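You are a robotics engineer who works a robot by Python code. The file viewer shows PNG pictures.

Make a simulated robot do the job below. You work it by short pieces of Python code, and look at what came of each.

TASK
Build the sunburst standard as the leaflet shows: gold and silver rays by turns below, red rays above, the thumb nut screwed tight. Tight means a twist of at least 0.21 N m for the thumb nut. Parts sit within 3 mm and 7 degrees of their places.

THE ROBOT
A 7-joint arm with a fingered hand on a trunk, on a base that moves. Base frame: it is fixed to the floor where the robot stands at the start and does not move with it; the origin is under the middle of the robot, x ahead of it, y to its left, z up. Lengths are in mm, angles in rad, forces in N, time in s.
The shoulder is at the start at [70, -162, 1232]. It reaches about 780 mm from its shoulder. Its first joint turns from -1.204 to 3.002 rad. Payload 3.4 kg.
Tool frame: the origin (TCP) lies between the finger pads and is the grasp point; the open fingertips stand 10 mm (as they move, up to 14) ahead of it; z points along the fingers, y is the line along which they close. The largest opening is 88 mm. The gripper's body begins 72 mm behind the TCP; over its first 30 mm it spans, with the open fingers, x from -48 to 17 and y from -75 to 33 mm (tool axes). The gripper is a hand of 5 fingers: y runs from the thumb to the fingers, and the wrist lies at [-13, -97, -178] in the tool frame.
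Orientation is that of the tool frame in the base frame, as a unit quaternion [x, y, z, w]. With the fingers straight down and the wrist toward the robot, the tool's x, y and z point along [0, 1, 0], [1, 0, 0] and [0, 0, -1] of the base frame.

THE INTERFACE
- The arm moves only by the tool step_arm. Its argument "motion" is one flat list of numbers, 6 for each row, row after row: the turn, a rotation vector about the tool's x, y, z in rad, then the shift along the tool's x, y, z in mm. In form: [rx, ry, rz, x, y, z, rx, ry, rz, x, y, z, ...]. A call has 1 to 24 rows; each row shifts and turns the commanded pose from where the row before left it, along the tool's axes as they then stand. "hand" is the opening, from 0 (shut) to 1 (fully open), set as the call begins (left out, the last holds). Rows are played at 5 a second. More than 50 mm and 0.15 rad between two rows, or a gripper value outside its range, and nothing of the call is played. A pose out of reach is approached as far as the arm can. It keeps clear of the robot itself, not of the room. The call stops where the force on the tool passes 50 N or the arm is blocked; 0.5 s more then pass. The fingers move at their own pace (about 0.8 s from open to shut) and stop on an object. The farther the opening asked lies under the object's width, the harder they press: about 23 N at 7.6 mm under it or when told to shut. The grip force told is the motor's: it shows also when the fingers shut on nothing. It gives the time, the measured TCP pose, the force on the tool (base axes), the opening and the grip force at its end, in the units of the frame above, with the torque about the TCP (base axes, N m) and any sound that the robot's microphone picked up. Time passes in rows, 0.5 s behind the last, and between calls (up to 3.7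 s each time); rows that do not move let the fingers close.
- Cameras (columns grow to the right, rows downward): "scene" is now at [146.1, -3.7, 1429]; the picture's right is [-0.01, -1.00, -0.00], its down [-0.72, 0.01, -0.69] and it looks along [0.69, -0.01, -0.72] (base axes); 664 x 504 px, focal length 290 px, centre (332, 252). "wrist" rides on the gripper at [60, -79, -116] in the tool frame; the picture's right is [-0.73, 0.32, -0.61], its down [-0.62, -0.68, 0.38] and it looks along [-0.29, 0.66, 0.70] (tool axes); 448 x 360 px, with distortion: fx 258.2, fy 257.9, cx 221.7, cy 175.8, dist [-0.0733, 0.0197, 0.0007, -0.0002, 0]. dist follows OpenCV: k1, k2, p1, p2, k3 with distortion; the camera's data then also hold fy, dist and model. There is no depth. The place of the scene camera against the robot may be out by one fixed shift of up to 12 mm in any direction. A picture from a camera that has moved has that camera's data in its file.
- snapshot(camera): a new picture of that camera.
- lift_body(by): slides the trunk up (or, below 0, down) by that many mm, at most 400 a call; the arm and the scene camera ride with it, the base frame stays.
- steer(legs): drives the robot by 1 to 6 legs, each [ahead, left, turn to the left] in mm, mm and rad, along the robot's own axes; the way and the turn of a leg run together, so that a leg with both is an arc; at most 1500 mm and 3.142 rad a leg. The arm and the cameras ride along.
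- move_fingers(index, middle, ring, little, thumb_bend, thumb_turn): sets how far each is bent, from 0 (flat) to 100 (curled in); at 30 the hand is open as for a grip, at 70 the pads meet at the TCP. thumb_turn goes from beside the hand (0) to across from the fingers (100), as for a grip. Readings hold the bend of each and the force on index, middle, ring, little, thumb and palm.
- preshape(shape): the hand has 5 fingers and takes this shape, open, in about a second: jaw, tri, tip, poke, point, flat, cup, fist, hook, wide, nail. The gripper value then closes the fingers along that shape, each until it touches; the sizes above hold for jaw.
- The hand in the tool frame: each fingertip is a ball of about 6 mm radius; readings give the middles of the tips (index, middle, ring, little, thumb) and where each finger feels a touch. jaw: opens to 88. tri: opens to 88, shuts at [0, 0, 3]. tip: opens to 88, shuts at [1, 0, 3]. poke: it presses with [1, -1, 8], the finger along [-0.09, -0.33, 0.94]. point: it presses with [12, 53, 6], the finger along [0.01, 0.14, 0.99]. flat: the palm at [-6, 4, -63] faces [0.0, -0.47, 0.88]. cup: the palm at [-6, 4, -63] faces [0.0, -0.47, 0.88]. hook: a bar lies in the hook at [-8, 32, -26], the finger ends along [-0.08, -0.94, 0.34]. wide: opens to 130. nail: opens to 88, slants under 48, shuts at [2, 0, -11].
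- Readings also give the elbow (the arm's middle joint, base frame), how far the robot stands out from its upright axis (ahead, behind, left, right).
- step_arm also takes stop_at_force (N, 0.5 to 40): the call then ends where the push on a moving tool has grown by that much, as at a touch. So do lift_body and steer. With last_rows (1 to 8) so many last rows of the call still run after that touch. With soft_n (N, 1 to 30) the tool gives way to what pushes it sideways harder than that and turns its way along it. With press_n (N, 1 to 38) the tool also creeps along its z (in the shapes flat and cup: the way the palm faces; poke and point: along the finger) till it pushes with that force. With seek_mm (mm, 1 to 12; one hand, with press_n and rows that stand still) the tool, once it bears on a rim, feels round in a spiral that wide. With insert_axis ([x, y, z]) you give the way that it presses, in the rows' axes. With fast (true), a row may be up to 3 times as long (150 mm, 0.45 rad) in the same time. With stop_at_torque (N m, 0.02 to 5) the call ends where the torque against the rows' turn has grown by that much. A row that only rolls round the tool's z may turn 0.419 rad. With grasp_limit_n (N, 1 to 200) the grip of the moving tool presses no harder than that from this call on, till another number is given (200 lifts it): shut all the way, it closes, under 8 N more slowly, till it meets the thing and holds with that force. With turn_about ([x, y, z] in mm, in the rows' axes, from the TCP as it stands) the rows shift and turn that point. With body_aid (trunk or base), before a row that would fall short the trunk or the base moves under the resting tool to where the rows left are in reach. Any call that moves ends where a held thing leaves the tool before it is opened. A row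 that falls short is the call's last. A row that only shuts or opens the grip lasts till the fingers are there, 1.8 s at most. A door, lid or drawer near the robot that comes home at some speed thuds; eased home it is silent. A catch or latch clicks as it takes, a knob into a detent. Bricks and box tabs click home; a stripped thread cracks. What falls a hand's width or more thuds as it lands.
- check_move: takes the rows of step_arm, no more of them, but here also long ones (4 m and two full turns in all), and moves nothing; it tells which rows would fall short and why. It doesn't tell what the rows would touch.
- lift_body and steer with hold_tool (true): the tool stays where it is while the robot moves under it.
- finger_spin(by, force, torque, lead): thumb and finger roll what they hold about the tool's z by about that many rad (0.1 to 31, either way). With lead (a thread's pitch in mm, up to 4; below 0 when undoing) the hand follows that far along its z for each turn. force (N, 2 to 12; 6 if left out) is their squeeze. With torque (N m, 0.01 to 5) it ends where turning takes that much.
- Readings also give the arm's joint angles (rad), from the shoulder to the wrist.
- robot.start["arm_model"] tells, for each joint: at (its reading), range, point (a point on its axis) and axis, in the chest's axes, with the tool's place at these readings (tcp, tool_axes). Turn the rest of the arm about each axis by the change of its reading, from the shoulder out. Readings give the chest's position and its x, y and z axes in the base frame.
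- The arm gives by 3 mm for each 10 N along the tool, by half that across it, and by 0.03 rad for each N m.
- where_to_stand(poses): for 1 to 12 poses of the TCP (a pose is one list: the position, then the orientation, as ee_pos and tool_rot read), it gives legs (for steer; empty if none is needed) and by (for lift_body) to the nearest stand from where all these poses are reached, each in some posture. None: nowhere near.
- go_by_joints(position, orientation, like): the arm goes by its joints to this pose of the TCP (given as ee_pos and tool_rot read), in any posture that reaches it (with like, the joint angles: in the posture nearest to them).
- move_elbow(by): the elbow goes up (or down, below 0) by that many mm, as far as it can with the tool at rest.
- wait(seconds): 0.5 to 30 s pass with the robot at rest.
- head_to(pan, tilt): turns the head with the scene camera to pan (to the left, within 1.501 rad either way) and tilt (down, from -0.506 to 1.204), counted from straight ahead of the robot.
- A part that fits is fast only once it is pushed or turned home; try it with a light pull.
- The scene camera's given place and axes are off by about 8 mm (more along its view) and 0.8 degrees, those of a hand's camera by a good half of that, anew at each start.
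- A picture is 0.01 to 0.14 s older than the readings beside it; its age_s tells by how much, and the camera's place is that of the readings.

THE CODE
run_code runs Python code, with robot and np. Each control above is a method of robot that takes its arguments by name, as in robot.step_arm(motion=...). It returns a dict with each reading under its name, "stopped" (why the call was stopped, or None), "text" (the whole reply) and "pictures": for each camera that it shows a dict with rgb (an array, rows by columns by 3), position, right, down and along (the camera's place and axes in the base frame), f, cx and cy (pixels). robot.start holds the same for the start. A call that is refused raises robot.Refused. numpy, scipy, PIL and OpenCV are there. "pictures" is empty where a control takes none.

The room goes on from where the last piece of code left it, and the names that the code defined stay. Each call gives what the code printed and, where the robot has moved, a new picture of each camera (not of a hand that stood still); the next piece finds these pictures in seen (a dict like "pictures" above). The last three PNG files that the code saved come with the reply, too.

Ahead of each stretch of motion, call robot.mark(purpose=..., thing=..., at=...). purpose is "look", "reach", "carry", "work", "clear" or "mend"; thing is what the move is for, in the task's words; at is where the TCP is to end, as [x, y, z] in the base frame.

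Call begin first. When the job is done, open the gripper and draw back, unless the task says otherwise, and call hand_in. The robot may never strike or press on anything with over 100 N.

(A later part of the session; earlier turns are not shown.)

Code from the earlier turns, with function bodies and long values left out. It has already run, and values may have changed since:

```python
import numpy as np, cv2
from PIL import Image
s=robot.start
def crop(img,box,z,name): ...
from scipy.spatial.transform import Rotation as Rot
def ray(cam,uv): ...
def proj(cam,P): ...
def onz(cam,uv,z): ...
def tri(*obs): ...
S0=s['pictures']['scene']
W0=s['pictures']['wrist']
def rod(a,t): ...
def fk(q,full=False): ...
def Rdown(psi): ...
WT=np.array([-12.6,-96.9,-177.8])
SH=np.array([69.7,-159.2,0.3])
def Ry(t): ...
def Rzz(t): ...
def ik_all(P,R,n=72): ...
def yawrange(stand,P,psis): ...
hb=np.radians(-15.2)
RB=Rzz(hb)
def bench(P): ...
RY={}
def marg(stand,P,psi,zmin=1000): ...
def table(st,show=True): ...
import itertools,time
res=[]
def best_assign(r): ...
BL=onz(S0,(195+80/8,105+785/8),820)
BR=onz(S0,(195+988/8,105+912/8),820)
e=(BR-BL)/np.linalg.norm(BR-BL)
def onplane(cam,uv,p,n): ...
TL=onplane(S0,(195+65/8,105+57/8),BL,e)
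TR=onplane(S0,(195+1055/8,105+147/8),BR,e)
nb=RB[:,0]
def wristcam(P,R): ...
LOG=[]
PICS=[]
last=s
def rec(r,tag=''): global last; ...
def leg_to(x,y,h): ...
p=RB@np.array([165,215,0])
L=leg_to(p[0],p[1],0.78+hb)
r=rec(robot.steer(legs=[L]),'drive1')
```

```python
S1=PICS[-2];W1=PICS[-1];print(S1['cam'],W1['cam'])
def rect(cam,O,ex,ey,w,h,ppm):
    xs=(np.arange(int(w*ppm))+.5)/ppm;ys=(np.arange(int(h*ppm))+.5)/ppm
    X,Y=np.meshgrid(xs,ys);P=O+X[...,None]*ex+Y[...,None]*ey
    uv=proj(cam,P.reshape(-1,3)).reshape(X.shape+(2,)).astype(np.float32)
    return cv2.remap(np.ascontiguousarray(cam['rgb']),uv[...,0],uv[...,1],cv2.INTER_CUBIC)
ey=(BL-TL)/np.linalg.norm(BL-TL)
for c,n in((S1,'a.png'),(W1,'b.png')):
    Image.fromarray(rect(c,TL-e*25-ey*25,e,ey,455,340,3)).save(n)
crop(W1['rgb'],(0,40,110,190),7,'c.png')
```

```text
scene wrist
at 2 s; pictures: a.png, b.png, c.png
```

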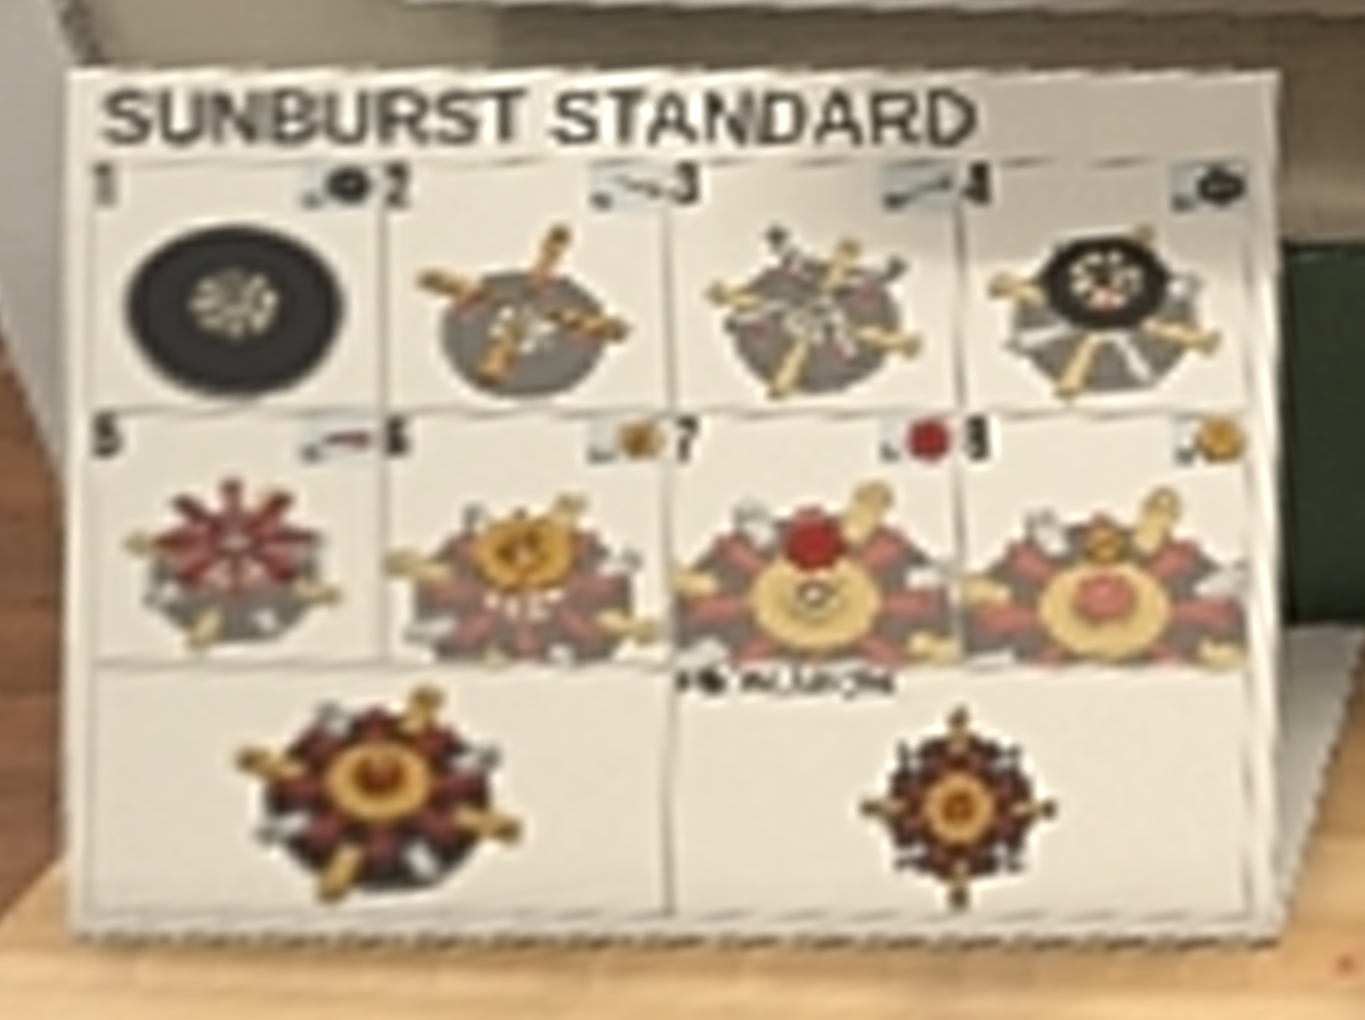

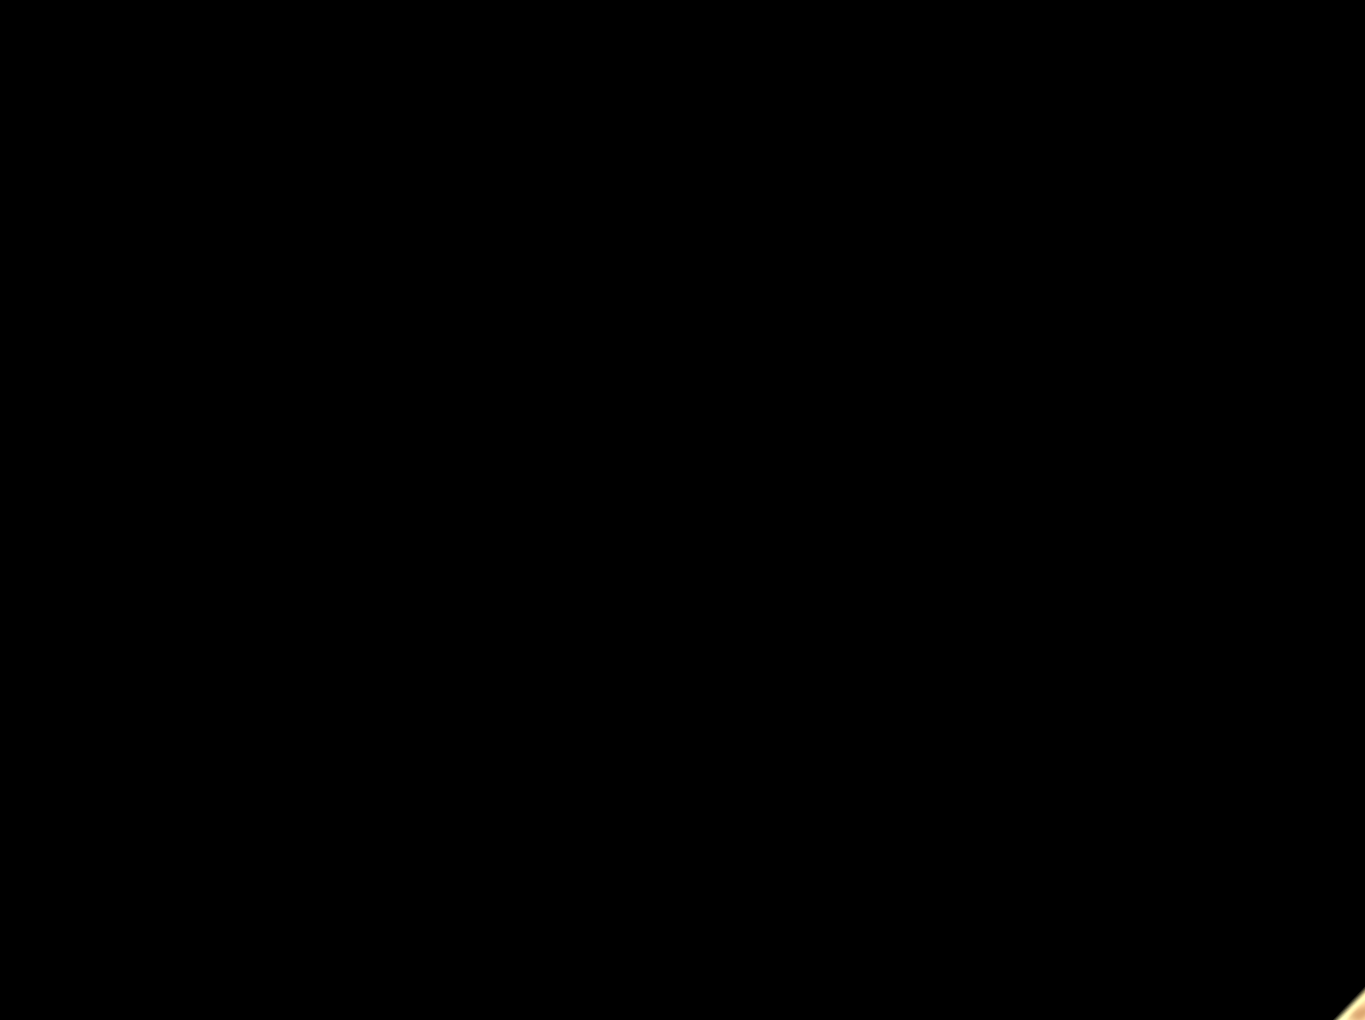

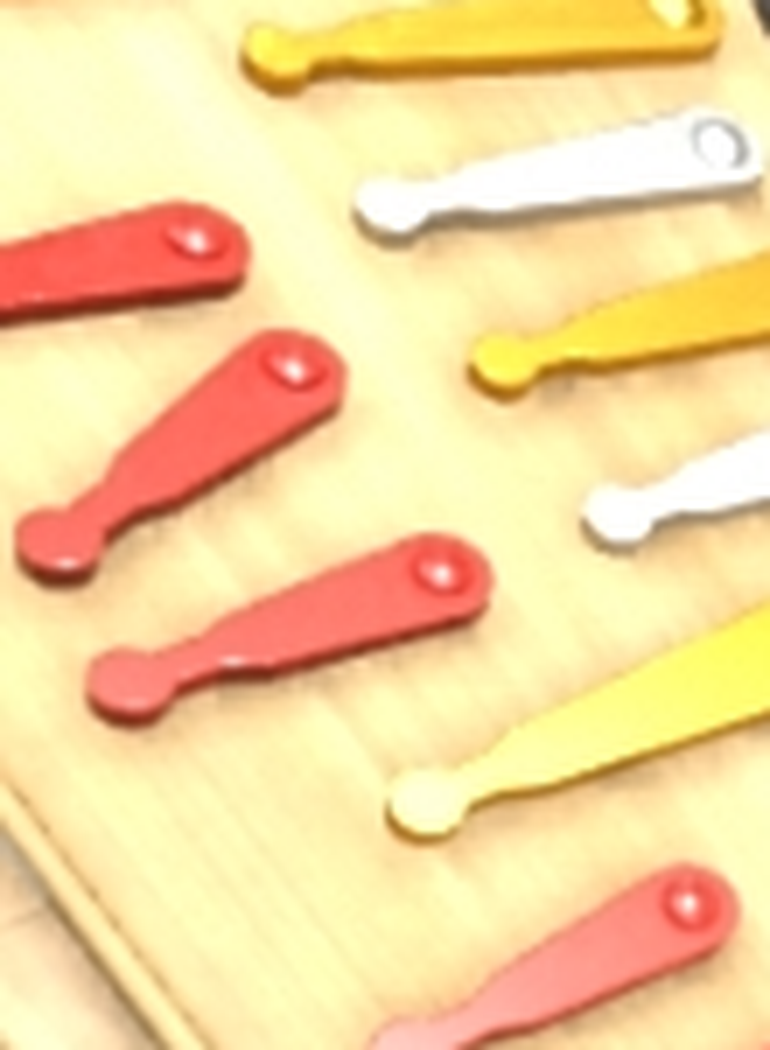

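```python
def addpics(p,tag):
    out={}
    for k,c in p.items():
        c=dict(c);c['cam']=k;c['tag']=tag
        for kk in ('ee_pos','tool_rot','joint angles','robot x, y, heading','chest position','chest axes','head pan, tilt','fingertips','width'):
            c[kk]=last.get(kk)
        PICS.append(c);out[k]=c
    return out
o=addpics(seen,'drive1');S1=o['scene'];W1=o['wrist']
for c,n in ((S1,'a.png'),(W1,'b.png')):
    Image.fromarray(rect(c,TL-e*25-ey*25,e,ey,455,340,3)).save(n)
crop(W1['rgb'],(0,40,110,190),7,'c.png')
```

```text
at 2 s; pictures: a.png, b.png, c.png
```

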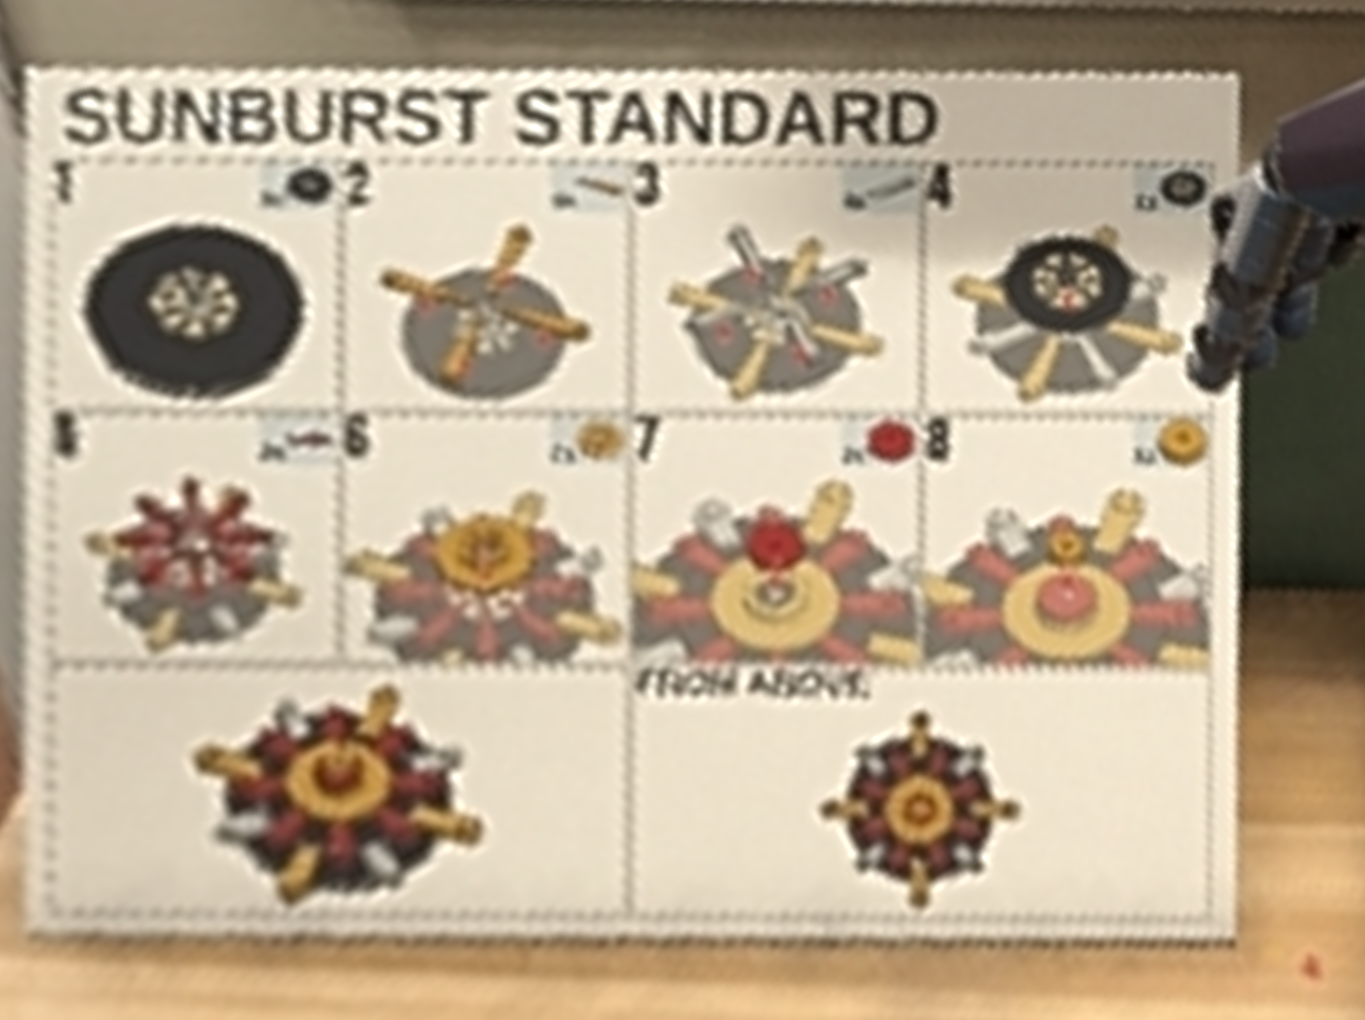

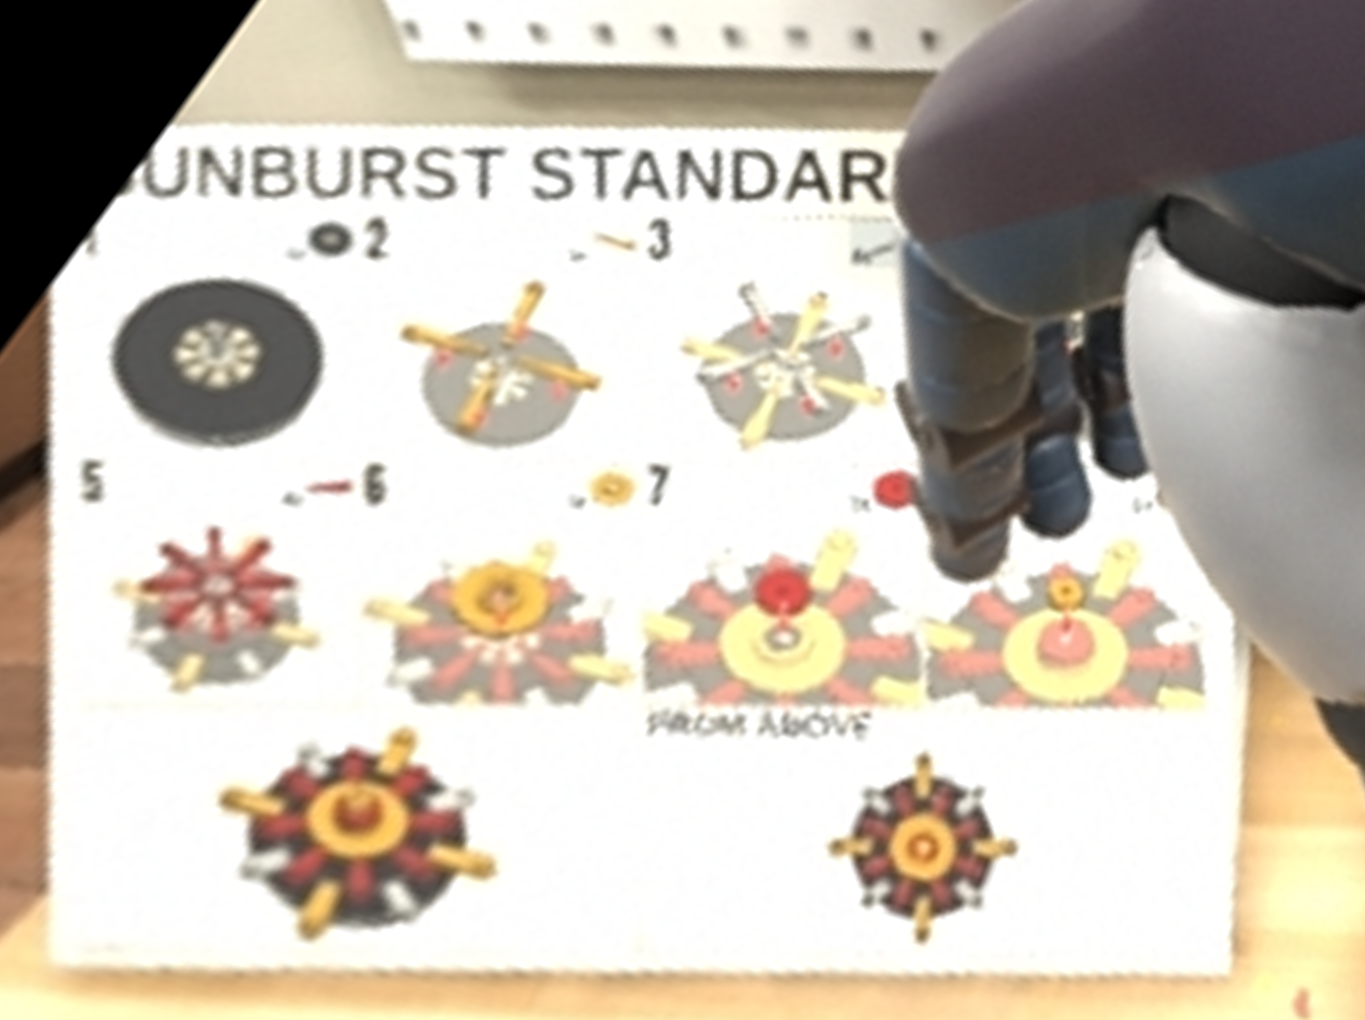

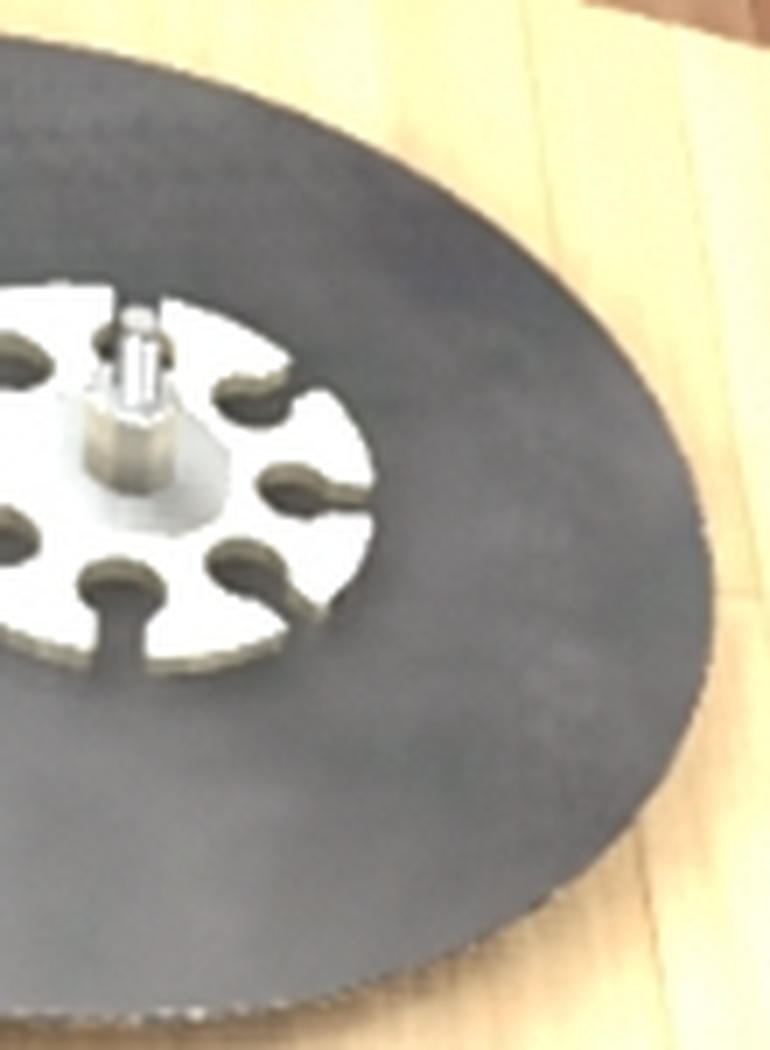

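```python
p=RB@np.array([212,260,0]);L=leg_to(p[0],p[1],0.9+hb);print(p,L)
robot.mark(purpose='reach',thing='the stand at the bench, for the gold rays',at=[float(x) for x in RB@(Rzz(.9)@np.array([421,-354.7,1097.6])+[212,260,0])])
r=rec(robot.steer(legs=[L]),'drive2');print(r['stopped'])
r=rec(robot.head_to(pan=-0.95,tilt=0.95),'head');print(r['text'])
```

```text
[272.75 195.32   0.  ] [67.88060712373697, -4.010333582765808, 0.10970995369686187]
None
time: 5.4
ee_pos: [816.2, 158.4, 1097.9]
tool_rot: [0.451, 0.893, 0.0, 0.0]
contact_force: [0.4, -0.2, 0.4]
moment: [0.0, -0.01, -0.04]
width: 87.5
finger_force: 0.1
shape: jaw
bend: [30.0, 30.0, 30.0, 30.0, 30.0, 97.0]
finger forces: [0.0, 0.1, 0.0, 0.1, 0.0, 0.0]
fingertips: [[5.2, 49.0, 2.7], [-8.6, 50.9, 3.2], [-22.7, 49.8, 0.1], [-35.8, 48.2, -16.2], [0.6, -49.4, 0.7]]
joint angles: [-0.211, 2.557, -0.45, 2.143, 0.616, 0.007, 1.803]
elbow: [590.8, 4.0, 1473.0]
trunk travel left (down, up): [-718.0, 222.0]
robot x, y, heading: [272.5, 194.6, 0.631]
stands out: [483.0, 261.0, 261.0, 426.0]
chest position: [273.0, 191.3, 1232.0]
chest axes: [[0.8049, 0.5934, -0.0002], [-0.5934, 0.8049, 0.0021], [0.0014, -0.0015, 1.0]]
head pan, tilt: [-0.948, 0.951]
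at 5 s; pictures: scene, wrist
```

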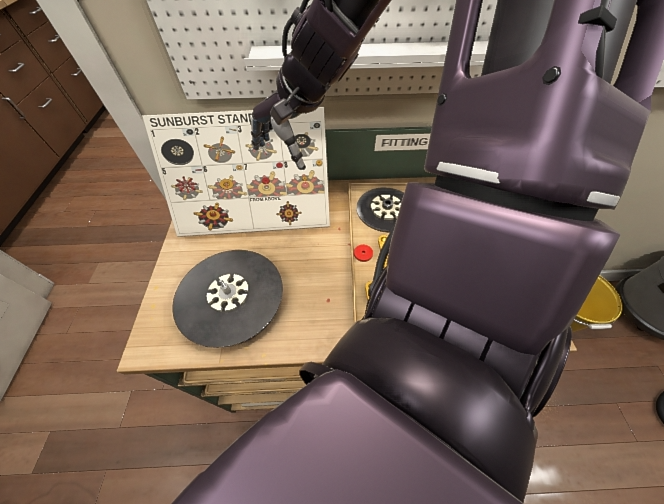

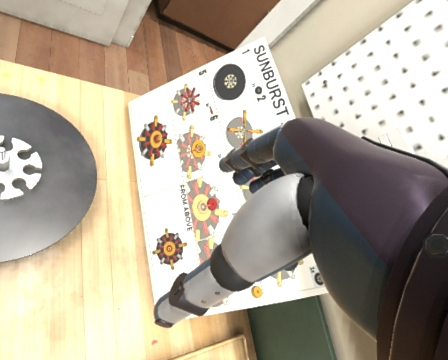

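```python
o=addpics(seen,'drive2');S2=o['scene'];W2=o['wrist']
def pose(r=None):
    r=r or last
    return np.array(r['ee_pos'],float),Rot.from_quat(r['tool_rot']).as_matrix()
def camR(c):
    M=np.stack([c['right'],c['down'],c['along']],1).astype(float);u,_,vt=np.linalg.svd(M);return u@vt
print(last['tool_rot'],W2['right'],np.array(W2['right'])[0])
np.set_printoptions(precision=4,suppress=True)
for c in (PICS[1],W1,W2):
    P,R=pose(c);print(R.T@(c['position']-P),Rot.from_matrix(R.T@camR(c)).as_rotvec())
np.set_printoptions(precision=2,suppress=True)
def row(P0,R0,P1,R1):
    return list(Rot.from_matrix(R0.T@R1).as_rotvec())+list(R0.T@(P1-P0))
def yaw(R):return np.arctan2(R[1,1],R[0,1])
def chk(wps,start=None):
    """wps: (P,psi) in base frame, psi unwrapped"""
    P,R=start or pose();ps=yaw(R);m=[];idx=[]
    for i,(P1,p1) in enumerate(wps):
        n=int(abs(p1-ps)//3.0)+1;P0=P.copy();p0=ps
        for j in range(1,n+1):
            Pj=P0+(np.array(P1)-P0)*j/n;Rj=Rdown(p0+(p1-p0)*j/n);m+=row(P,R,Pj,Rj);P,R=Pj,Rj;idx.append(i)
        ps=p1
    return robot.check_move(motion=[float(x) for x in m])['text'],idx
def slotP(k,rad=100,z=850):
    th=np.radians(-4+45*k);return RB@np.array([640+rad*np.cos(th),504+rad*np.sin(th),z]),th+hb
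def rayP(n,z=815):
    a,b,th=RY[n];P=a*.4+b*.6;P[2]=z;return RB@P,th+hb
def seq(n,g,k):
    sg=1 if g=='A' else -1
    P,th=rayP(n);Q,t2=slotP(k);p1=th+sg*np.pi/2;p2=t2+sg*np.pi/2
    p2=(p2+1.2)%(2*np.pi)-1.2
    up=np.array([0,0,90.])
    return [(P+up,p1),(P,p1),(P+up,p1),(Q+up,p2),(Q,p2)]
for a in [('G1','A',0),('G2','A',0),('G2','A',2),('G1','A',2),('G2','B',2),('G3','B',4),('G4','B',6),('G3','A',6),('S1','A',1),('S2','A',7),('S3','B',3),('S4','B',5)]:
    print(a,chk(seq(*a)))
```

```text
[0.451, 0.893, 0.0, 0.0] [ 0.69 -0.39  0.61] 0.6917
[  60.0265  -76.5    -115.3307] [-0.6889  0.7963  2.3745]
[  59.7898  -77.3355 -115.1686] [-0.6864  0.7974  2.3731]
[  59.3694  -76.1202 -116.8   ] [-0.6838  0.7971  2.3768]
('G1', 'A', 0) ('would fall short: row 5 (row 5: joint 1 at its end (1 is at the shoulder); short by 52.0 mm and 0.0 rad; another posture of the arm reaches the last pose; with body_aid the robot looks for a place from which the rows are in reach)\nfingertips at the last pose, as now bent (base frame): [[856.0, 334.0, 848.0], [869.0, 331.0, 847.0], [882.0, 326.0, 850.0], [894.0, 320.0, 866.0], [828.0, 239.0, 849.0]]', [0, 1, 2, 3, 4])
('G2', 'A', 0) ('every row is in reach\nfingertips at the last pose, as now bent (base frame): [[856.0, 334.0, 848.0], [869.0, 331.0, 847.0], [882.0, 326.0, 850.0], [894.0, 320.0, 866.0], [828.0, 239.0, 849.0]]', [0, 1, 2, 3, 4])
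('G2', 'A', 2) ('would fall short: row 5 (row 5: joint 3, 6 at its end (1 is at the shoulder); short by 24.0 mm and 0.0 rad; the last pose is in reach with the trunk moved by -50.0 mm; with body_aid the robot looks for a place from which the rows are in reach)\nfingertips at the last pose, as now bent (base frame): [[735.0, 425.0, 849.0], [738.0, 439.0, 848.0], [743.0, 452.0, 851.0], [749.0, 463.0, 867.0], [830.0, 397.0, 850.0]]', [0, 1, 2, 3, 4])
('G1', 'A', 2) ('would fall short: row 4, 5 (row 4: joint 1, 2 at its end (1 is at the shoulder); short by 107.0 mm and 0.384 rad; the last pose is in reach with the trunk moved by -50.0 mm; with body_aid the robot looks for a place from which the rows are in reach)\nfingertips at the last pose, as now bent (base frame): [[735.0, 425.0, 849.0], [738.0, 439.0, 848.0], [743.0, 452.0, 851.0], [749.0, 463.0, 867.0], [830.0, 397.0, 850.0]]', [0, 1, 2, 3, 4])
('G2', 'B', 2) ('would fall short: row 2, 4, 5 (row 2: joint 1, 7 at its end (1 is at the shoulder); short by 35.0 mm and 0.0 rad; another posture of the arm reaches the last pose; with body_aid the robot looks for a place from which the rows are in reach)\nfingertips at the last pose, as now bent (base frame): [[831.0, 402.0, 849.0], [827.0, 389.0, 848.0], [822.0, 375.0, 851.0], [816.0, 364.0, 867.0], [735.0, 430.0, 850.0]]', [0, 1, 2, 3, 4])
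('G3', 'B', 4) ('would fall short: row 4, 5, 6 (row 4: joint 4, 6 at its end (1 is at the shoulder); short by 69.0 mm and 0.419 rad; another posture of the arm reaches the last pose; with body_aid the robot looks for a place from which the rows are in reach)\nfingertips at the last pose, as now bent (base frame): [[667.0, 400.0, 849.0], [680.0, 396.0, 848.0], [694.0, 392.0, 851.0], [705.0, 386.0, 867.0], [639.0, 305.0, 850.0]]', [0, 1, 2, 3, 3, 4])
('G4', 'B', 6) ('would fall short: row 1 (row 1: joint 4 at its end (1 is at the shoulder); short by 309.0 mm and 1.641 rad; another posture of the arm reaches the last pose; with body_aid the robot looks for a place from which the rows are in reach)\nfingertips at the last pose, as now bent (base frame): [[669.0, 236.0, 849.0], [673.0, 250.0, 848.0], [677.0, 263.0, 851.0], [683.0, 275.0, 867.0], [764.0, 208.0, 849.0]]', [0, 1, 2, 3, 3, 4])
('G3', 'A', 6) ('would fall short: row 4, 5 (row 4: joint 4 at its end (1 is at the shoulder); short by 111.0 mm and 0.471 rad; another posture of the arm reaches the last pose; with body_aid the robot looks for a place from which the rows are in reach)\nfingertips at the last pose, as now bent (base frame): [[765.0, 213.0, 848.0], [761.0, 200.0, 847.0], [756.0, 187.0, 850.0], [750.0, 175.0, 866.0], [670.0, 241.0, 850.0]]', [0, 1, 2, 3, 4])
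('S1', 'A', 1) ('every row is in reach\nfingertips at the last pose, as now bent (base frame): [[814.0, 405.0, 849.0], [826.0, 412.0, 848.0], [839.0, 418.0, 851.0], [851.0, 422.0, 867.0], [862.0, 318.0, 849.0]]', [0, 1, 2, 3, 4])
('S2', 'A', 7) ('every row is in reach\nfingertips at the last pose, as now bent (base frame): [[835.0, 255.0, 848.0], [842.0, 243.0, 847.0], [848.0, 230.0, 850.0], [852.0, 218.0, 866.0], [748.0, 207.0, 849.0]]', [0, 1, 2, 3, 4])
('S3', 'B', 3) ('would fall short: row 4, 5 (row 4: joint 4, 6 at its end (1 is at the shoulder); short by 417.0 mm and 1.379 rad; another posture of the arm reaches the last pose; with body_aid the robot looks for a place from which the rows are in reach)\nfingertips at the last pose, as now bent (base frame): [[748.0, 435.0, 849.0], [755.0, 423.0, 848.0], [761.0, 410.0, 851.0], [765.0, 398.0, 867.0], [661.0, 388.0, 850.0]]', [0, 1, 2, 3, 4])
('S4', 'B', 5) ('would fall short: row 6 (row 6: joint 1 at its end (1 is at the shoulder); short by 45.0 mm and 0.0 rad; another posture of the arm reaches the last pose; with body_aid the robot looks for a place from which the rows are in reach)\nfingertips at the last pose, as now bent (base frame): [[634.0, 318.0, 849.0], [646.0, 325.0, 848.0], [659.0, 331.0, 851.0], [671.0, 335.0, 867.0], [681.0, 231.0, 850.0]]', [0, 1, 2, 3, 3, 4])
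at 5 s; pictures: scene, wrist
```

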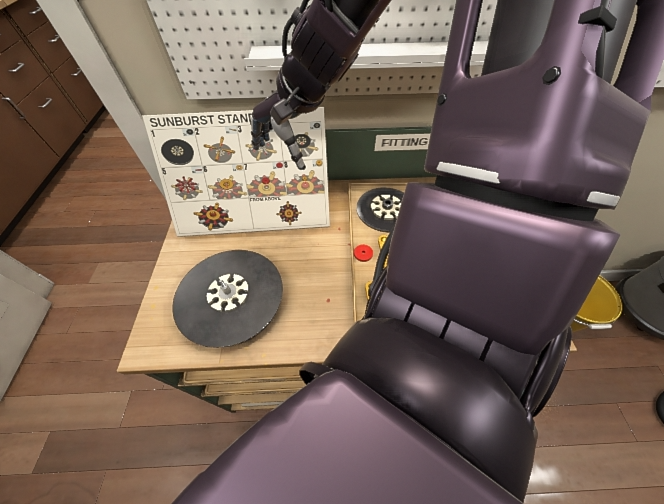

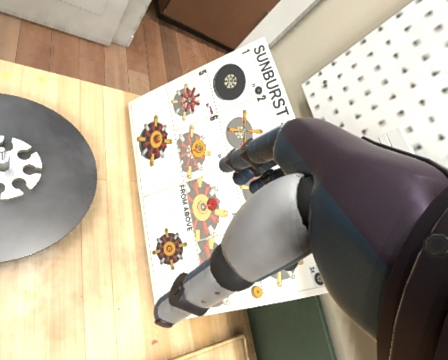

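```python
def chest(r=None):
    r=r or last
    A=np.array(r['chest axes'],float).T;u,_,vt=np.linalg.svd(A);return np.array(r['chest position'],float),u@vt
def ikw(P,R,ch=None,n=120):
    cp,cR=ch or chest()
    q,m,el=ik_all(cR.T@(np.array(P)-cp),cR.T@R,n)
    return q,m,(el@cR.T+cp if len(q) else el)
def show(name,P,psi,ch=None):
    q,m,el=ikw(P,Rdown(psi),ch);out=''
    for fam in 'UD':
        for wf in (1,-1):
            if not len(q):continue
            ok=((q[:,1]>np.pi/2)==(fam=='U'))&(el[:,2]>950)&(q[:,5]*wf>0)
            if ok.any():
                i=np.argmax(np.where(ok,m,-1));out+='\n     %s m=%.2f %s elz %d'%(fam,m[i],q[i],el[i,2])
    print(name,round(np.degrees(psi-hb)),out)
for k in range(8):
    for g,sg in (('A',1),('B',-1)):
        P,th=slotP(k);show('s%d%s'%(k,g),P,th+sg*np.pi/2)
for n in ['G1','G2','G3','G4','S1','S4','R1','R5']:
    for g,sg in (('A',1),('B',-1)):
        P,th=rayP(n);show(n+g,P,th+sg*np.pi/2)
```

```text
s0A 86 
     D m=0.33 [ 0.38  0.73 -0.32  1.5  -2.08  1.08  2.67] elz 1021
     D m=0.95 [ 1.1   1.06 -1.62  1.5   1.5  -0.47 -0.21] elz 1150
s0B -94 
     D m=0.03 [ 1.43 -0.11  2.48  0.65  0.3   1.38 -0.73] elz 1166
     D m=0.03 [ 1.42 -0.12  2.43  0.65 -2.79 -1.39  2.39] elz 1164
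s1A 131 
     D m=0.51 [ 1.34  0.62 -2.01  0.87 -0.54  0.9   1.51] elz 1159
     D m=0.45 [ 1.25  0.65 -1.76  0.87  2.35 -0.96 -1.54] elz 1142
s1B -49 
     D m=0.08 [ 1.51  0.15 -2.48  0.92 -1.43  1.34 -0.6 ] elz 1189
     D m=0.08 [ 1.51  0.15 -2.48  0.92  1.71 -1.34  2.54] elz 1189
s2A 176 
s2B -4 
     D m=0.19 [ 1.56  0.24 -2.36  1.44 -2.03  1.23 -0.7 ] elz 1208
     D m=0.19 [ 1.56  0.24 -2.36  1.44  1.11 -1.23  2.44] elz 1208
s3A 221 
s3B 41 
     D m=0.25 [ 1.53  0.45 -2.3   1.9  -2.61  1.14 -0.99] elz 1200
     D m=0.26 [ 1.53  0.45 -2.3   1.9   0.53 -1.14  2.16] elz 1200
s4A 266 
     D m=0.10 [ 1.61  0.13 -2.46  1.41 -0.99  1.3   0.36] elz 1221
     D m=0.10 [ 1.61  0.13 -2.46  1.41  2.15 -1.3  -2.78] elz 1221
s4B 86 
     D m=0.26 [ 0.35  0.81 -0.85  2.12 -2.6   1.07 -2.72] elz 1022
     D m=0.39 [ 1.36  0.86 -2.15  2.12  0.27 -0.74  1.34] elz 1170
s5A 311 
     D m=0.06 [ 1.65  0.28 -2.51  1.94 -1.67  1.32  0.25] elz 1233
     D m=0.06 [ 1.65  0.28 -2.51  1.94  1.48 -1.32 -2.89] elz 1233
s5B 131 
     D m=0.55 [ 1.26  1.13 -1.96  1.97 -1.48  0.48  2.34] elz 1172
     D m=0.55 [ 1.26  1.13 -1.96  1.97  1.67 -0.48 -0.8 ] elz 1172
s6A 356 
s6B 176 
     D m=0.37 [ 1.45  0.98 -2.14  1.54 -0.87  1.05  1.13] elz 1192
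     D m=0.37 [ 1.45  0.98 -2.14  1.54  2.27 -1.05 -2.02] elz 1192
s7A 401 
     D m=0.12 [ 0.24  1.06 -0.68  1.99 -2.74  1.07 -2.09] elz 1075
     D m=0.52 [ 1.27  1.18 -1.99  1.99  0.33 -0.88  1.64] elz 1178
s7B 221 
     D m=0.04 [ 1.54 -0.04  2.49  1.02  0.65  1.38 -0.41] elz 1198
     D m=0.04 [ 1.54 -0.04  2.49  1.02 -2.49 -1.38  2.73] elz 1198
G1A 88 
     U m=0.49 [-0.51  1.75 -0.99  2.02  1.47  0.49 -0.5 ] elz 1250
     U m=0.37 [-0.69  1.77 -0.85  2.02 -1.64 -0.54  2.63] elz 1250
     D m=0.34 [ 2.63  1.4   2.15  2.02  1.47  0.49 -0.5 ] elz 1250
     D m=0.34 [ 2.63  1.4   2.15  2.02 -1.67 -0.49  2.64] elz 1250
G1B -92 
     D m=0.15 [ 1.36 -0.25  2.41  2.15  1.92  0.42 -2.52] elz 1147
     D m=0.15 [ 1.36 -0.25  2.41  2.15 -1.22 -0.42  0.62] elz 1147
G2A 87 
     U m=0.82 [ 0.47  1.66 -1.69  1.45  0.33  0.59  0.7 ] elz 1227
     U m=0.34 [-0.66  1.71 -0.73  1.45 -2.49 -0.67 -2.67] elz 1236
     D m=0.34 [-0.79  0.87  0.64  1.45 -1.36  1.07  1.73] elz 1083
     D m=0.34 [-0.79  0.87  0.64  1.45  1.78 -1.07 -1.41] elz 1083
G2B -93 
     D m=0.44 [ 1.25  0.04  2.13  1.71  1.43  0.63 -2.17] elz 1119
     D m=0.44 [ 1.25  0.04  2.13  1.71 -1.71 -0.63  0.97] elz 1119
G3A 87 
     U m=0.48 [ 0.52  1.62 -2.02  1.17  0.56  0.94  0.49] elz 1215
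     U m=0.32 [-0.05  1.61 -1.5   1.17 -2.53 -0.95 -2.68] elz 1216
     D m=0.41 [2.56 1.52 2.13 1.17 0.68 0.97 0.43] elz 1216
     D m=0.29 [ 2.56  1.52  2.13  1.17 -2.47 -0.97 -2.71] elz 1216
G3B -93 
     U m=0.34 [-0.81  1.69 -0.33  1.69 -1.93  1.05 -0.2 ] elz 1231
     U m=0.13 [ 1.26  1.61 -2.24  1.69  1.12 -1.2   2.87] elz 1211
     D m=0.52 [ 0.94  0.15  1.94  1.69  1.84  0.89 -2.47] elz 1045
     D m=0.57 [ 0.97  0.17  1.97  1.69 -1.32 -0.85  0.66] elz 1053
G4A 87 
     U m=0.19 [1.93 1.61 2.37 1.13 0.94 1.22 0.11] elz 1200
     U m=0.19 [ 1.92  2.37 -2.37  1.13  2.25 -1.2  -2.08] elz 1140
     D m=0.17 [-0.59  1.54 -1.44  1.13  0.99  1.25  0.09] elz 1197
     D m=0.06 [-1.09  0.69  0.91  1.13  2.01 -1.32 -1.99] elz 1112
G4B -93 
     U m=0.63 [-0.12  1.74 -1.39  1.86 -2.23  0.77  0.1 ] elz 1254
     U m=0.19 [-0.93  1.84 -0.77  1.86  0.87 -0.59 -2.81] elz 1252
     D m=0.36 [ 2.46  1.35  2.2   1.86 -2.24  0.66  0.23] elz 1254
     D m=0.45 [ 0.77  0.27  2.12  1.86 -0.9  -0.94  0.23] elz 1011
S1A 87 
     U m=0.69 [ 0.51  1.67 -1.87  1.38  0.46  0.73  0.54] elz 1230
     U m=0.31 [-0.12  1.67 -1.33  1.38 -2.54 -0.76 -2.69] elz 1233
     D m=0.34 [2.52 1.44 2.23 1.38 0.73 0.81 0.37] elz 1234
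     D m=0.27 [-0.88  0.84  0.72  1.38  1.86 -1.13 -1.57] elz 1092
S1B -93 
     U m=0.01 [ 2.96  1.62  2.44  1.76 -2.05  1.36 -0.19] elz 1193
     U m=0.01 [ 2.96  1.62  2.44  1.76  1.09 -1.36  2.95] elz 1193
     D m=0.48 [ 1.15  0.09  2.09  1.76  1.67  0.68 -2.42] elz 1094
     D m=0.48 [ 1.15  0.09  2.09  1.76 -1.47 -0.68  0.72] elz 1094
S4A 83 
S4B -97 
     U m=0.09 [ 2.31  2.18 -2.47  1.03 -2.47  1.31 -1.22] elz 1104
     U m=0.09 [ 2.31  2.18 -2.47  1.03  0.67 -1.31  1.92] elz 1104
     D m=0.48 [ 0.58  0.73  2.08  1.03  1.85  0.93 -2.38] elz 1045
     D m=0.48 [ 0.58  0.73  2.08  1.03 -1.29 -0.93  0.77] elz 1045
R1A 87 
     U m=0.65 [-0.22  1.73 -1.52  1.86  1.19  0.73 -0.31] elz 1251
     U m=0.23 [-0.85  1.77 -1.    1.86 -1.83 -0.86  2.77] elz 1244
     D m=0.50 [ 2.47  1.39  2.    1.86  1.28  0.81 -0.36] elz 1247
     D m=0.25 [ 2.14  1.35  2.25  1.86 -1.79 -0.9   2.76] elz 1240
R1B -93 
     D m=0.20 [ 1.02 -0.2   2.19  2.2   2.23  0.79 -2.78] elz 1056
     D m=0.27 [ 1.12 -0.12  2.29  2.2  -0.86 -0.68  0.22] elz 1080
R5A 86 
     U m=0.02 [1.92 1.97 2.5  0.72 0.63 1.39 0.2 ] elz 1163
     U m=0.02 [ 1.92  1.97  2.5   0.72 -2.51 -1.39 -2.94] elz 1163
R5B -94 
     U m=0.24 [ 0.53  1.74 -2.32  1.8  -2.62  0.57  0.38] elz 1249
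     U m=0.56 [-0.51  1.69 -1.44  1.8   0.36 -0.49 -2.45] elz 1236
     D m=0.11 [0.71 0.61 2.45 1.8  2.47 0.86 2.85] elz 1032
     D m=0.60 [ 2.33  1.44  1.96  1.8   0.31 -0.48 -2.36] elz 1232
at 5 s; pictures: none, as the robot has not moved
```

```python
def margN(stand,P,psi,zmin=1000):
    u,v,h,zc=stand;Rb=Rzz(h)
    Pc=Rb.T@(np.array(P)-[u,v,zc]);Rc=Rb.T@Rdown(psi)
    q,m,el=ik_all(Pc,Rc,72)
    if not len(q):return 0
    ok=(el[:,2]+zc>zmin)&(q[:,1]>0.1)&(q[:,2]<0)&(q[:,0]<2.2)
    d=np.linalg.norm(Pc+Rc@WT-SH)
    return min(m[ok].max(),(572-d)/60) if ok.any() else 0
def tableN(st,names=None):
    r={}
    for k in range(8):
        th=np.radians(-4+45*k);P=[640+100*np.cos(th),504+100*np.sin(th),840]
        r['s%d'%k]=np.array((margN(st,P,th+np.pi/2),margN(st,P,th-np.pi/2)))
    for k,(a,b,th) in RY.items():
        if names and k not in names: continue
        P=a*.4+b*.6;P[2]=820
        r[k]=np.array((margN(st,P,th+np.pi/2),margN(st,P,th-np.pi/2)))
    return r
res=[];t0=time.time();TT={}
for v0,h in itertools.product([200,260,320,380,440,500],[-0.3,0,0.3,0.6,0.9,1.2]):
    rs=[tableN((212,v0,h,zc)) for zc in (1120,1180,1232,1300)];TT[v0,h]=rs
    r={k:np.max([x[k] for x in rs],0) for k in rs[0]};a=best_assign(r)
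    code=''.join('-AB2'[int(r[k][0]>.12)+2*int(r[k][1]>.12)] for k in r)
    print(v0,h,code[:8],code[8:12],code[12:16],code[16:],a[0],a[1])
print(time.time()-t0)
```

```text
200 -0.3 -------- AAA2 AA2- AAAA2A-- (0.0, ['G1B0', 'G2B2', 'G3B4', 'G4B6']) (0.0, ['S1B1', 'S2B3', 'S3B5', 'S4B7'])
200 0 -------- AA22 A22B AAAA2A-- (0.0, ['G1B0', 'G2B2', 'G3B4', 'G4B6']) (0.0, ['S1B1', 'S2B3', 'S3B5', 'S4B7'])
200 0.3 -----B-A A222 222B AAA22A-- (0.0, ['G1B0', 'G2B2', 'G3B4', 'G4B6']) (0.0, ['S1B1', 'S2B3', 'S3B5', 'S4A7'])
200 0.6 A--BBB2A 2222 222B AA222A-B (0.0, ['G1A0', 'G2B2', 'G3B4', 'G4B6']) (0.0, ['S1B1', 'S2B3', 'S3B5', 'S4A7'])
200 0.9 AABBBBBA 2222 222B 22222A-B (0.19, ['G1A0', 'G2B2', 'G3B4', 'G4B6']) (0.38, ['S1A7', 'S2A1', 'S3B5', 'S4B3'])
200 1.2 AABB2BBA 2222 22BB 222BBA-- (0.27, ['G1A0', 'G2B2', 'G3B4', 'G4B6']) (0.26, ['S1A7', 'S2A1', 'S3B5', 'S4B3'])
260 -0.3 -------- AAA2 AABB AAA22A-- (0.0, ['G1B0', 'G2B2', 'G3B4', 'G4B6']) (0.0, ['S1B1', 'S2B3', 'S3B5', 'S4B7'])
260 0 -------- AA22 222B AAA22A-- (0.0, ['G1B0', 'G2B2', 'G3B4', 'G4B6']) (0.0, ['S1B1', 'S2B3', 'S3B5', 'S4B7'])
260 0.3 A---BBBA A222 222B AA222A-- (0.0, ['G1A0', 'G2B2', 'G3B4', 'G4B6']) (0.0, ['S1B1', 'S2B3', 'S3B5', 'S4B7'])
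260 0.6 AA-BBBBA 2222 222B AA222A-- (0.0, ['G1A0', 'G2B2', 'G3B4', 'G4B6']) (0.28, ['S1A7', 'S2A1', 'S3B5', 'S4B3'])
260 0.9 AABBBBBA 2222 22BB 2222BA-- (0.25, ['G1A0', 'G2B6', 'G3B4', 'G4B2']) (0.33, ['S1A1', 'S2A7', 'S3B3', 'S4B5'])
260 1.2 A2222BB2 222B 22BB 222BBA-- (0.24, ['G1A0', 'G2A2', 'G3B4', 'G4B6']) (0.19, ['S1A7', 'S2A1', 'S3B5', 'S4B3'])
320 -0.3 -------- AAA2 ABB- A222BA-- (0.0, ['G1B0', 'G2B2', 'G3B4', 'G4B6']) (0.0, ['S1B1', 'S2B3', 'S3B5', 'S4B7'])
320 0 ----BB-A A222 22BB AA222A-- (0.0, ['G1B0', 'G2B2', 'G3B4', 'G4A6']) (0.0, ['S1B1', 'S2B3', 'S3B5', 'S4B7'])
320 0.3 A--BBB2A A222 22BB AA222A-- (0.0, ['G1A0', 'G2B2', 'G3B4', 'G4B6']) (0.0, ['S1B1', 'S2B3', 'S3B5', 'S4B7'])
320 0.6 AA-BBBBA 2222 22BB 2222BA-- (0.07, ['G1A0', 'G2B2', 'G3B4', 'G4B6']) (0.3, ['S1A7', 'S2A1', 'S3B5', 'S4B3'])
320 0.9 A2222BB2 2222 22BB 222BBA-- (0.23, ['G1A0', 'G2A2', 'G3B4', 'G4B6']) (0.16, ['S1A7', 'S2B5', 'S3B3', 'S4B1'])
320 1.2 22222BB2 22BB 2BBB 22BBBA-- (0.31, ['G1A0', 'G2A2', 'G3B4', 'G4B6']) (0.21, ['S1A1', 'S2B3', 'S3B5', 'S4B7'])
380 -0.3 -------- AABB 2BB- A22BB--- (0.0, ['G1B0', 'G2B2', 'G3B4', 'G4B6']) (0.0, ['S1B1', 'S2B3', 'S3B5', 'S4B7'])
380 0 A---BBAA A22B 2BB- A22BBA-- (0.0, ['G1A0', 'G2B2', 'G3B4', 'G4A6']) (0.0, ['S1B1', 'S2B3', 'S3B5', 'S4B7'])
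380 0.3 AA-BBBBA A222 2BBB 222BBA-- (0.0, ['G1A0', 'G2B2', 'G3B4', 'G4B6']) (0.06, ['S1A1', 'S2A7', 'S3B3', 'S4B5'])
380 0.6 AA2B2BBA 222B 2BBB 222BBA-- (0.2, ['G1A0', 'G2B2', 'G3B4', 'G4B6']) (0.11, ['S1A7', 'S2B1', 'S3B3', 'S4B5'])
380 0.9 A2222BB2 22BB 2BBB 222BBA-- (0.32, ['G1A0', 'G2A2', 'G3B4', 'G4B6']) (0.14, ['S1A7', 'S2B5', 'S3B3', 'S4B1'])
380 1.2 22222BB2 22BB BBB- BBBBB--- (0.24, ['G1A2', 'G2B0', 'G3B4', 'G4B6']) (0.0, ['S1B1', 'S2B3', 'S3B5', 'S4B7'])
440 -0.3 ----BBAA A-BB BBB- 2B2BB--- (0.0, ['G1B0', 'G2B2', 'G3B4', 'G4B6']) (0.0, ['S1B1', 'S2B3', 'S3B5', 'S4B7'])
440 0 A--BBB2A 22BB 2BB- 222BB--- (0.0, ['G1A0', 'G2B2', 'G3B4', 'G4B6']) (0.0, ['S1B1', 'S2B3', 'S3B5', 'S4B7'])
440 0.3 AA-BBB2A 22BB 2BB- 222BB--- (0.06, ['G1A6', 'G2A0', 'G3B4', 'G4B2']) (0.0, ['S1A1', 'S2B3', 'S3B5', 'S4B7'])
440 0.6 A2222B2A 22BB 2BB- 22BBB--- (0.26, ['G1A0', 'G2A2', 'G3B4', 'G4B6']) (0.0, ['S1A1', 'S2B3', 'S3B5', 'S4B7'])
440 0.9 22A22B22 22BB BBB- 2BBBB--- (0.2, ['G1A0', 'G2A2', 'G3B4', 'G4B6']) (0.0, ['S1B1', 'S2B3', 'S3B5', 'S4B7'])
440 1.2 22A22B22 2BBB BB-- BBBBB--- (0.17, ['G1A2', 'G2B0', 'G3B4', 'G4B6']) (0.0, ['S1B1', 'S2B3', 'S3B5', 'S4B7'])
500 -0.3 ---BBBAA 2BBB BB-- 2BBBB--- (0.0, ['G1B0', 'G2B2', 'G3B4', 'G4B6']) (0.0, ['S1B1', 'S2B3', 'S3B5', 'S4B7'])
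500 0 A--BBB2A 2BBB BBB- 2BBBB--- (0.0, ['G1A0', 'G2B2', 'G3B4', 'G4B6']) (0.0, ['S1B1', 'S2B3', 'S3B5', 'S4B7'])
500 0.3 AA2BBB2A 2BBB BBB- 2BBBB--- (0.17, ['G1A0', 'G2B2', 'G3B4', 'G4B6']) (0.0, ['S1B1', 'S2B3', 'S3B5', 'S4B7'])
500 0.6 22A22B22 2BBB BBB- 2BBBB--- (0.15, ['G1A2', 'G2B0', 'G3B4', 'G4B6']) (0.0, ['S1B1', 'S2B3', 'S3B5', 'S4B7'])
500 0.9 22A22B22 2BBB BB-- BBBBB--- (0.19, ['G1A2', 'G2B0', 'G3B4', 'G4B6']) (0.0, ['S1B1', 'S2B3', 'S3B5', 'S4B7'])
500 1.2 22A22BB2 BBBB BB-- BBBB---- (0.07, ['G1A2', 'G2B6', 'G3B4', 'G4B0']) (0.0, ['S1B1', 'S2B3', 'S3B5', 'S4B7'])
13.840484380722046
at 5 s; pictures: none, as the robot has not moved
```

```python
zs=(1120,1180,1232,1270,1300,1340,1380)
rs=[tableN((212,260,0.9,zc)) for zc in zs]
print('    ',zs)
for k in rs[0]:
    print(k,'A',np.array([x[k][0] for x in rs]),' B',np.array([x[k][1] for x in rs]))
```

```text
(1120, 1180, 1232, 1270, 1300, 1340, 1380)
s0 A [0.74 0.85 0.94 1.01 1.03 0.85 0.42]  B [0. 0. 0. 0. 0. 0. 0.]
s1 A [0.48 0.52 0.46 0.19 0.   0.   0.  ]  B [0.   0.06 0.07 0.09 0.   0.   0.  ]
s2 A [0.05 0.04 0.   0.   0.   0.   0.  ]  B [0.14 0.18 0.17 0.21 0.25 0.28 0.31]
s3 A [0.   0.01 0.   0.   0.   0.   0.  ]  B [0.25 0.24 0.25 0.29 0.33 0.37 0.48]
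s4 A [0.08 0.08 0.11 0.12 0.09 0.05 0.  ]  B [0.17 0.28 0.41 0.53 0.63 0.78 0.92]
s5 A [0.07 0.05 0.05 0.07 0.09 0.11 0.12]  B [0.34 0.45 0.57 0.68 0.78 0.93 0.97]
s6 A [0.   0.   0.   0.03 0.06 0.1  0.21]  B [0.25 0.33 0.37 0.4  0.41 0.44 0.4 ]
s7 A [0.32 0.42 0.55 0.6  0.64 0.7  0.77]  B [0.   0.   0.02 0.02 0.   0.   0.  ]
G1 A [0.22 0.34 0.48 0.46 0.71 0.87 1.01]  B [0.06 0.01 0.06 0.11 0.16 0.26 0.34]
G2 A [0.59 0.75 0.8  0.65 0.77 0.72 0.28]  B [0.38 0.26 0.11 0.19 0.28 0.35 0.42]
G3 A [0.5  0.52 0.46 0.47 0.46 0.09 0.  ]  B [0.49 0.51 0.37 0.3  0.41 0.48 0.58]
G4 A [0.35 0.26 0.19 0.22 0.28 0.02 0.  ]  B [0.4  0.52 0.64 0.63 0.63 0.65 0.72]
S1 A [0.56 0.69 0.66 0.31 0.65 0.55 0.12]  B [0.44 0.4  0.1  0.25 0.3  0.43 0.49]
S2 A [0.38 0.37 0.16 0.33 0.2  0.   0.  ]  B [0.51 0.62 0.54 0.07 0.51 0.58 0.64]
S3 A [0. 0. 0. 0. 0. 0. 0.]  B [0.52 0.7  0.8  0.23 0.81 0.81 0.39]
S4 A [0. 0. 0. 0. 0. 0. 0.]  B [0.65 0.82 0.47 0.48 0.22 0.   0.  ]
R1 A [0.4  0.51 0.65 0.7  0.57 0.74 0.77]  B [0.   0.15 0.06 0.18 0.22 0.34 0.41]
R2 A [0.49 0.64 0.63 0.61 0.62 0.63 0.61]  B [0.   0.1  0.21 0.18 0.22 0.24 0.3 ]
R3 A [0.45 0.4  0.35 0.38 0.41 0.48 0.49]  B [0.1  0.23 0.38 0.08 0.43 0.46 0.5 ]
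R4 A [0.22 0.16 0.12 0.12 0.18 0.   0.  ]  B [0.32 0.44 0.46 0.31 0.34 0.36 0.42]
R5 A [0.09 0.06 0.   0.   0.   0.   0.  ]  B [0.47 0.59 0.52 0.36 0.38 0.45 0.45]
R6 A [ 0.65  0.74  0.64  0.64  0.37 -0.01  0.  ]  B [0. 0. 0. 0. 0. 0. 0.]
R7 A [0 0 0 0 0 0 0]  B [0 0 0 0 0 0 0]
R8 A [0 0 0 0 0 0 0]  B [0 0 0 0 0 0 0]
at 5 s; pictures: none, as the robot has not moved
```

```python
def snap(tag,cams=('wrist',)):
    out={}
    for c in cams:
        r=robot.snapshot(camera=c)
        out.update(addpics(r['pictures'],tag))
    return out[cams[0]] if len(cams)==1 else out
def brief(r):
    print('t',r['time'],'stop',r['stopped'],'pos',r['ee_pos'],'psi_b %.1f'%np.degrees(yaw(pose(r)[1])-hb),'F',r['contact_force'],'M',r['moment'],'w',r['width'],'ff',r['finger_force'],'fingers',r['finger forces'],'\n  q',r['joint angles'],'chest z',r['chest position'][2], ('\n  '+str(r.get('sound')) if r.get('sound') else ''))
P,th=rayP('G1',950)
robot.mark(purpose='reach',thing='first gold ray',at=[float(x) for x in P])
r=rec(robot.lift_body(by=100),'lift');brief(r)
r=rec(robot.preshape(shape='nail'),'nail');print(r['text'])
```

```text
t 7.1 stop None pos [818.5, 158.2, 1197.2] psi_b 51.6 F [0.3, 0.4, 0.6] M [-0.01, -0.02, 0.01] w 87.5 ff 0.1 fingers [0.2, 0.0, 0.0, 0.1, 0.1, 0.0] 
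  q [-0.213, 2.555, -0.45, 2.142, 0.642, 0.007, 1.777] chest z 1332.9 
time: 8.0
ee_pos: [817.9, 158.2, 1197.2]
tool_rot: [0.451, 0.893, 0.0, 0.0]
contact_force: [-0.6, -0.2, 0.2]
moment: [0.01, -0.03, 0.01]
width: 86.0
finger_force: 0.1
shape: nail
bend: [31.0, 92.0, 94.0, 93.0, 33.0, 97.0]
finger forces: [0.0, 0.0, 0.1, 0.0, 0.0, 0.1]
fingertips: [[0.2, 48.3, 1.8], [-7.4, -2.3, -38.1], [-21.6, -5.5, -44.3], [-31.6, -8.0, -46.6], [0.6, -49.4, 0.7]]
joint angles: [-0.211, 2.557, -0.45, 2.142, 0.644, 0.009, 1.777]
elbow: [595.1, 6.1, 1572.6]
trunk travel left (down, up): [-818.0, 122.0]
robot x, y, heading: [272.5, 194.6, 0.631]
stands out: [475.0, 261.0, 261.0, 426.0]
chest position: [271.4, 191.5, 1332.8]
chest axes: [[0.8049, 0.5934, -0.0002], [-0.5934, 0.8049, 0.002], [0.0013, -0.0015, 1.0]]
head pan, tilt: [-0.948, 0.951]
at 8 s; pictures: scene, wrist
```

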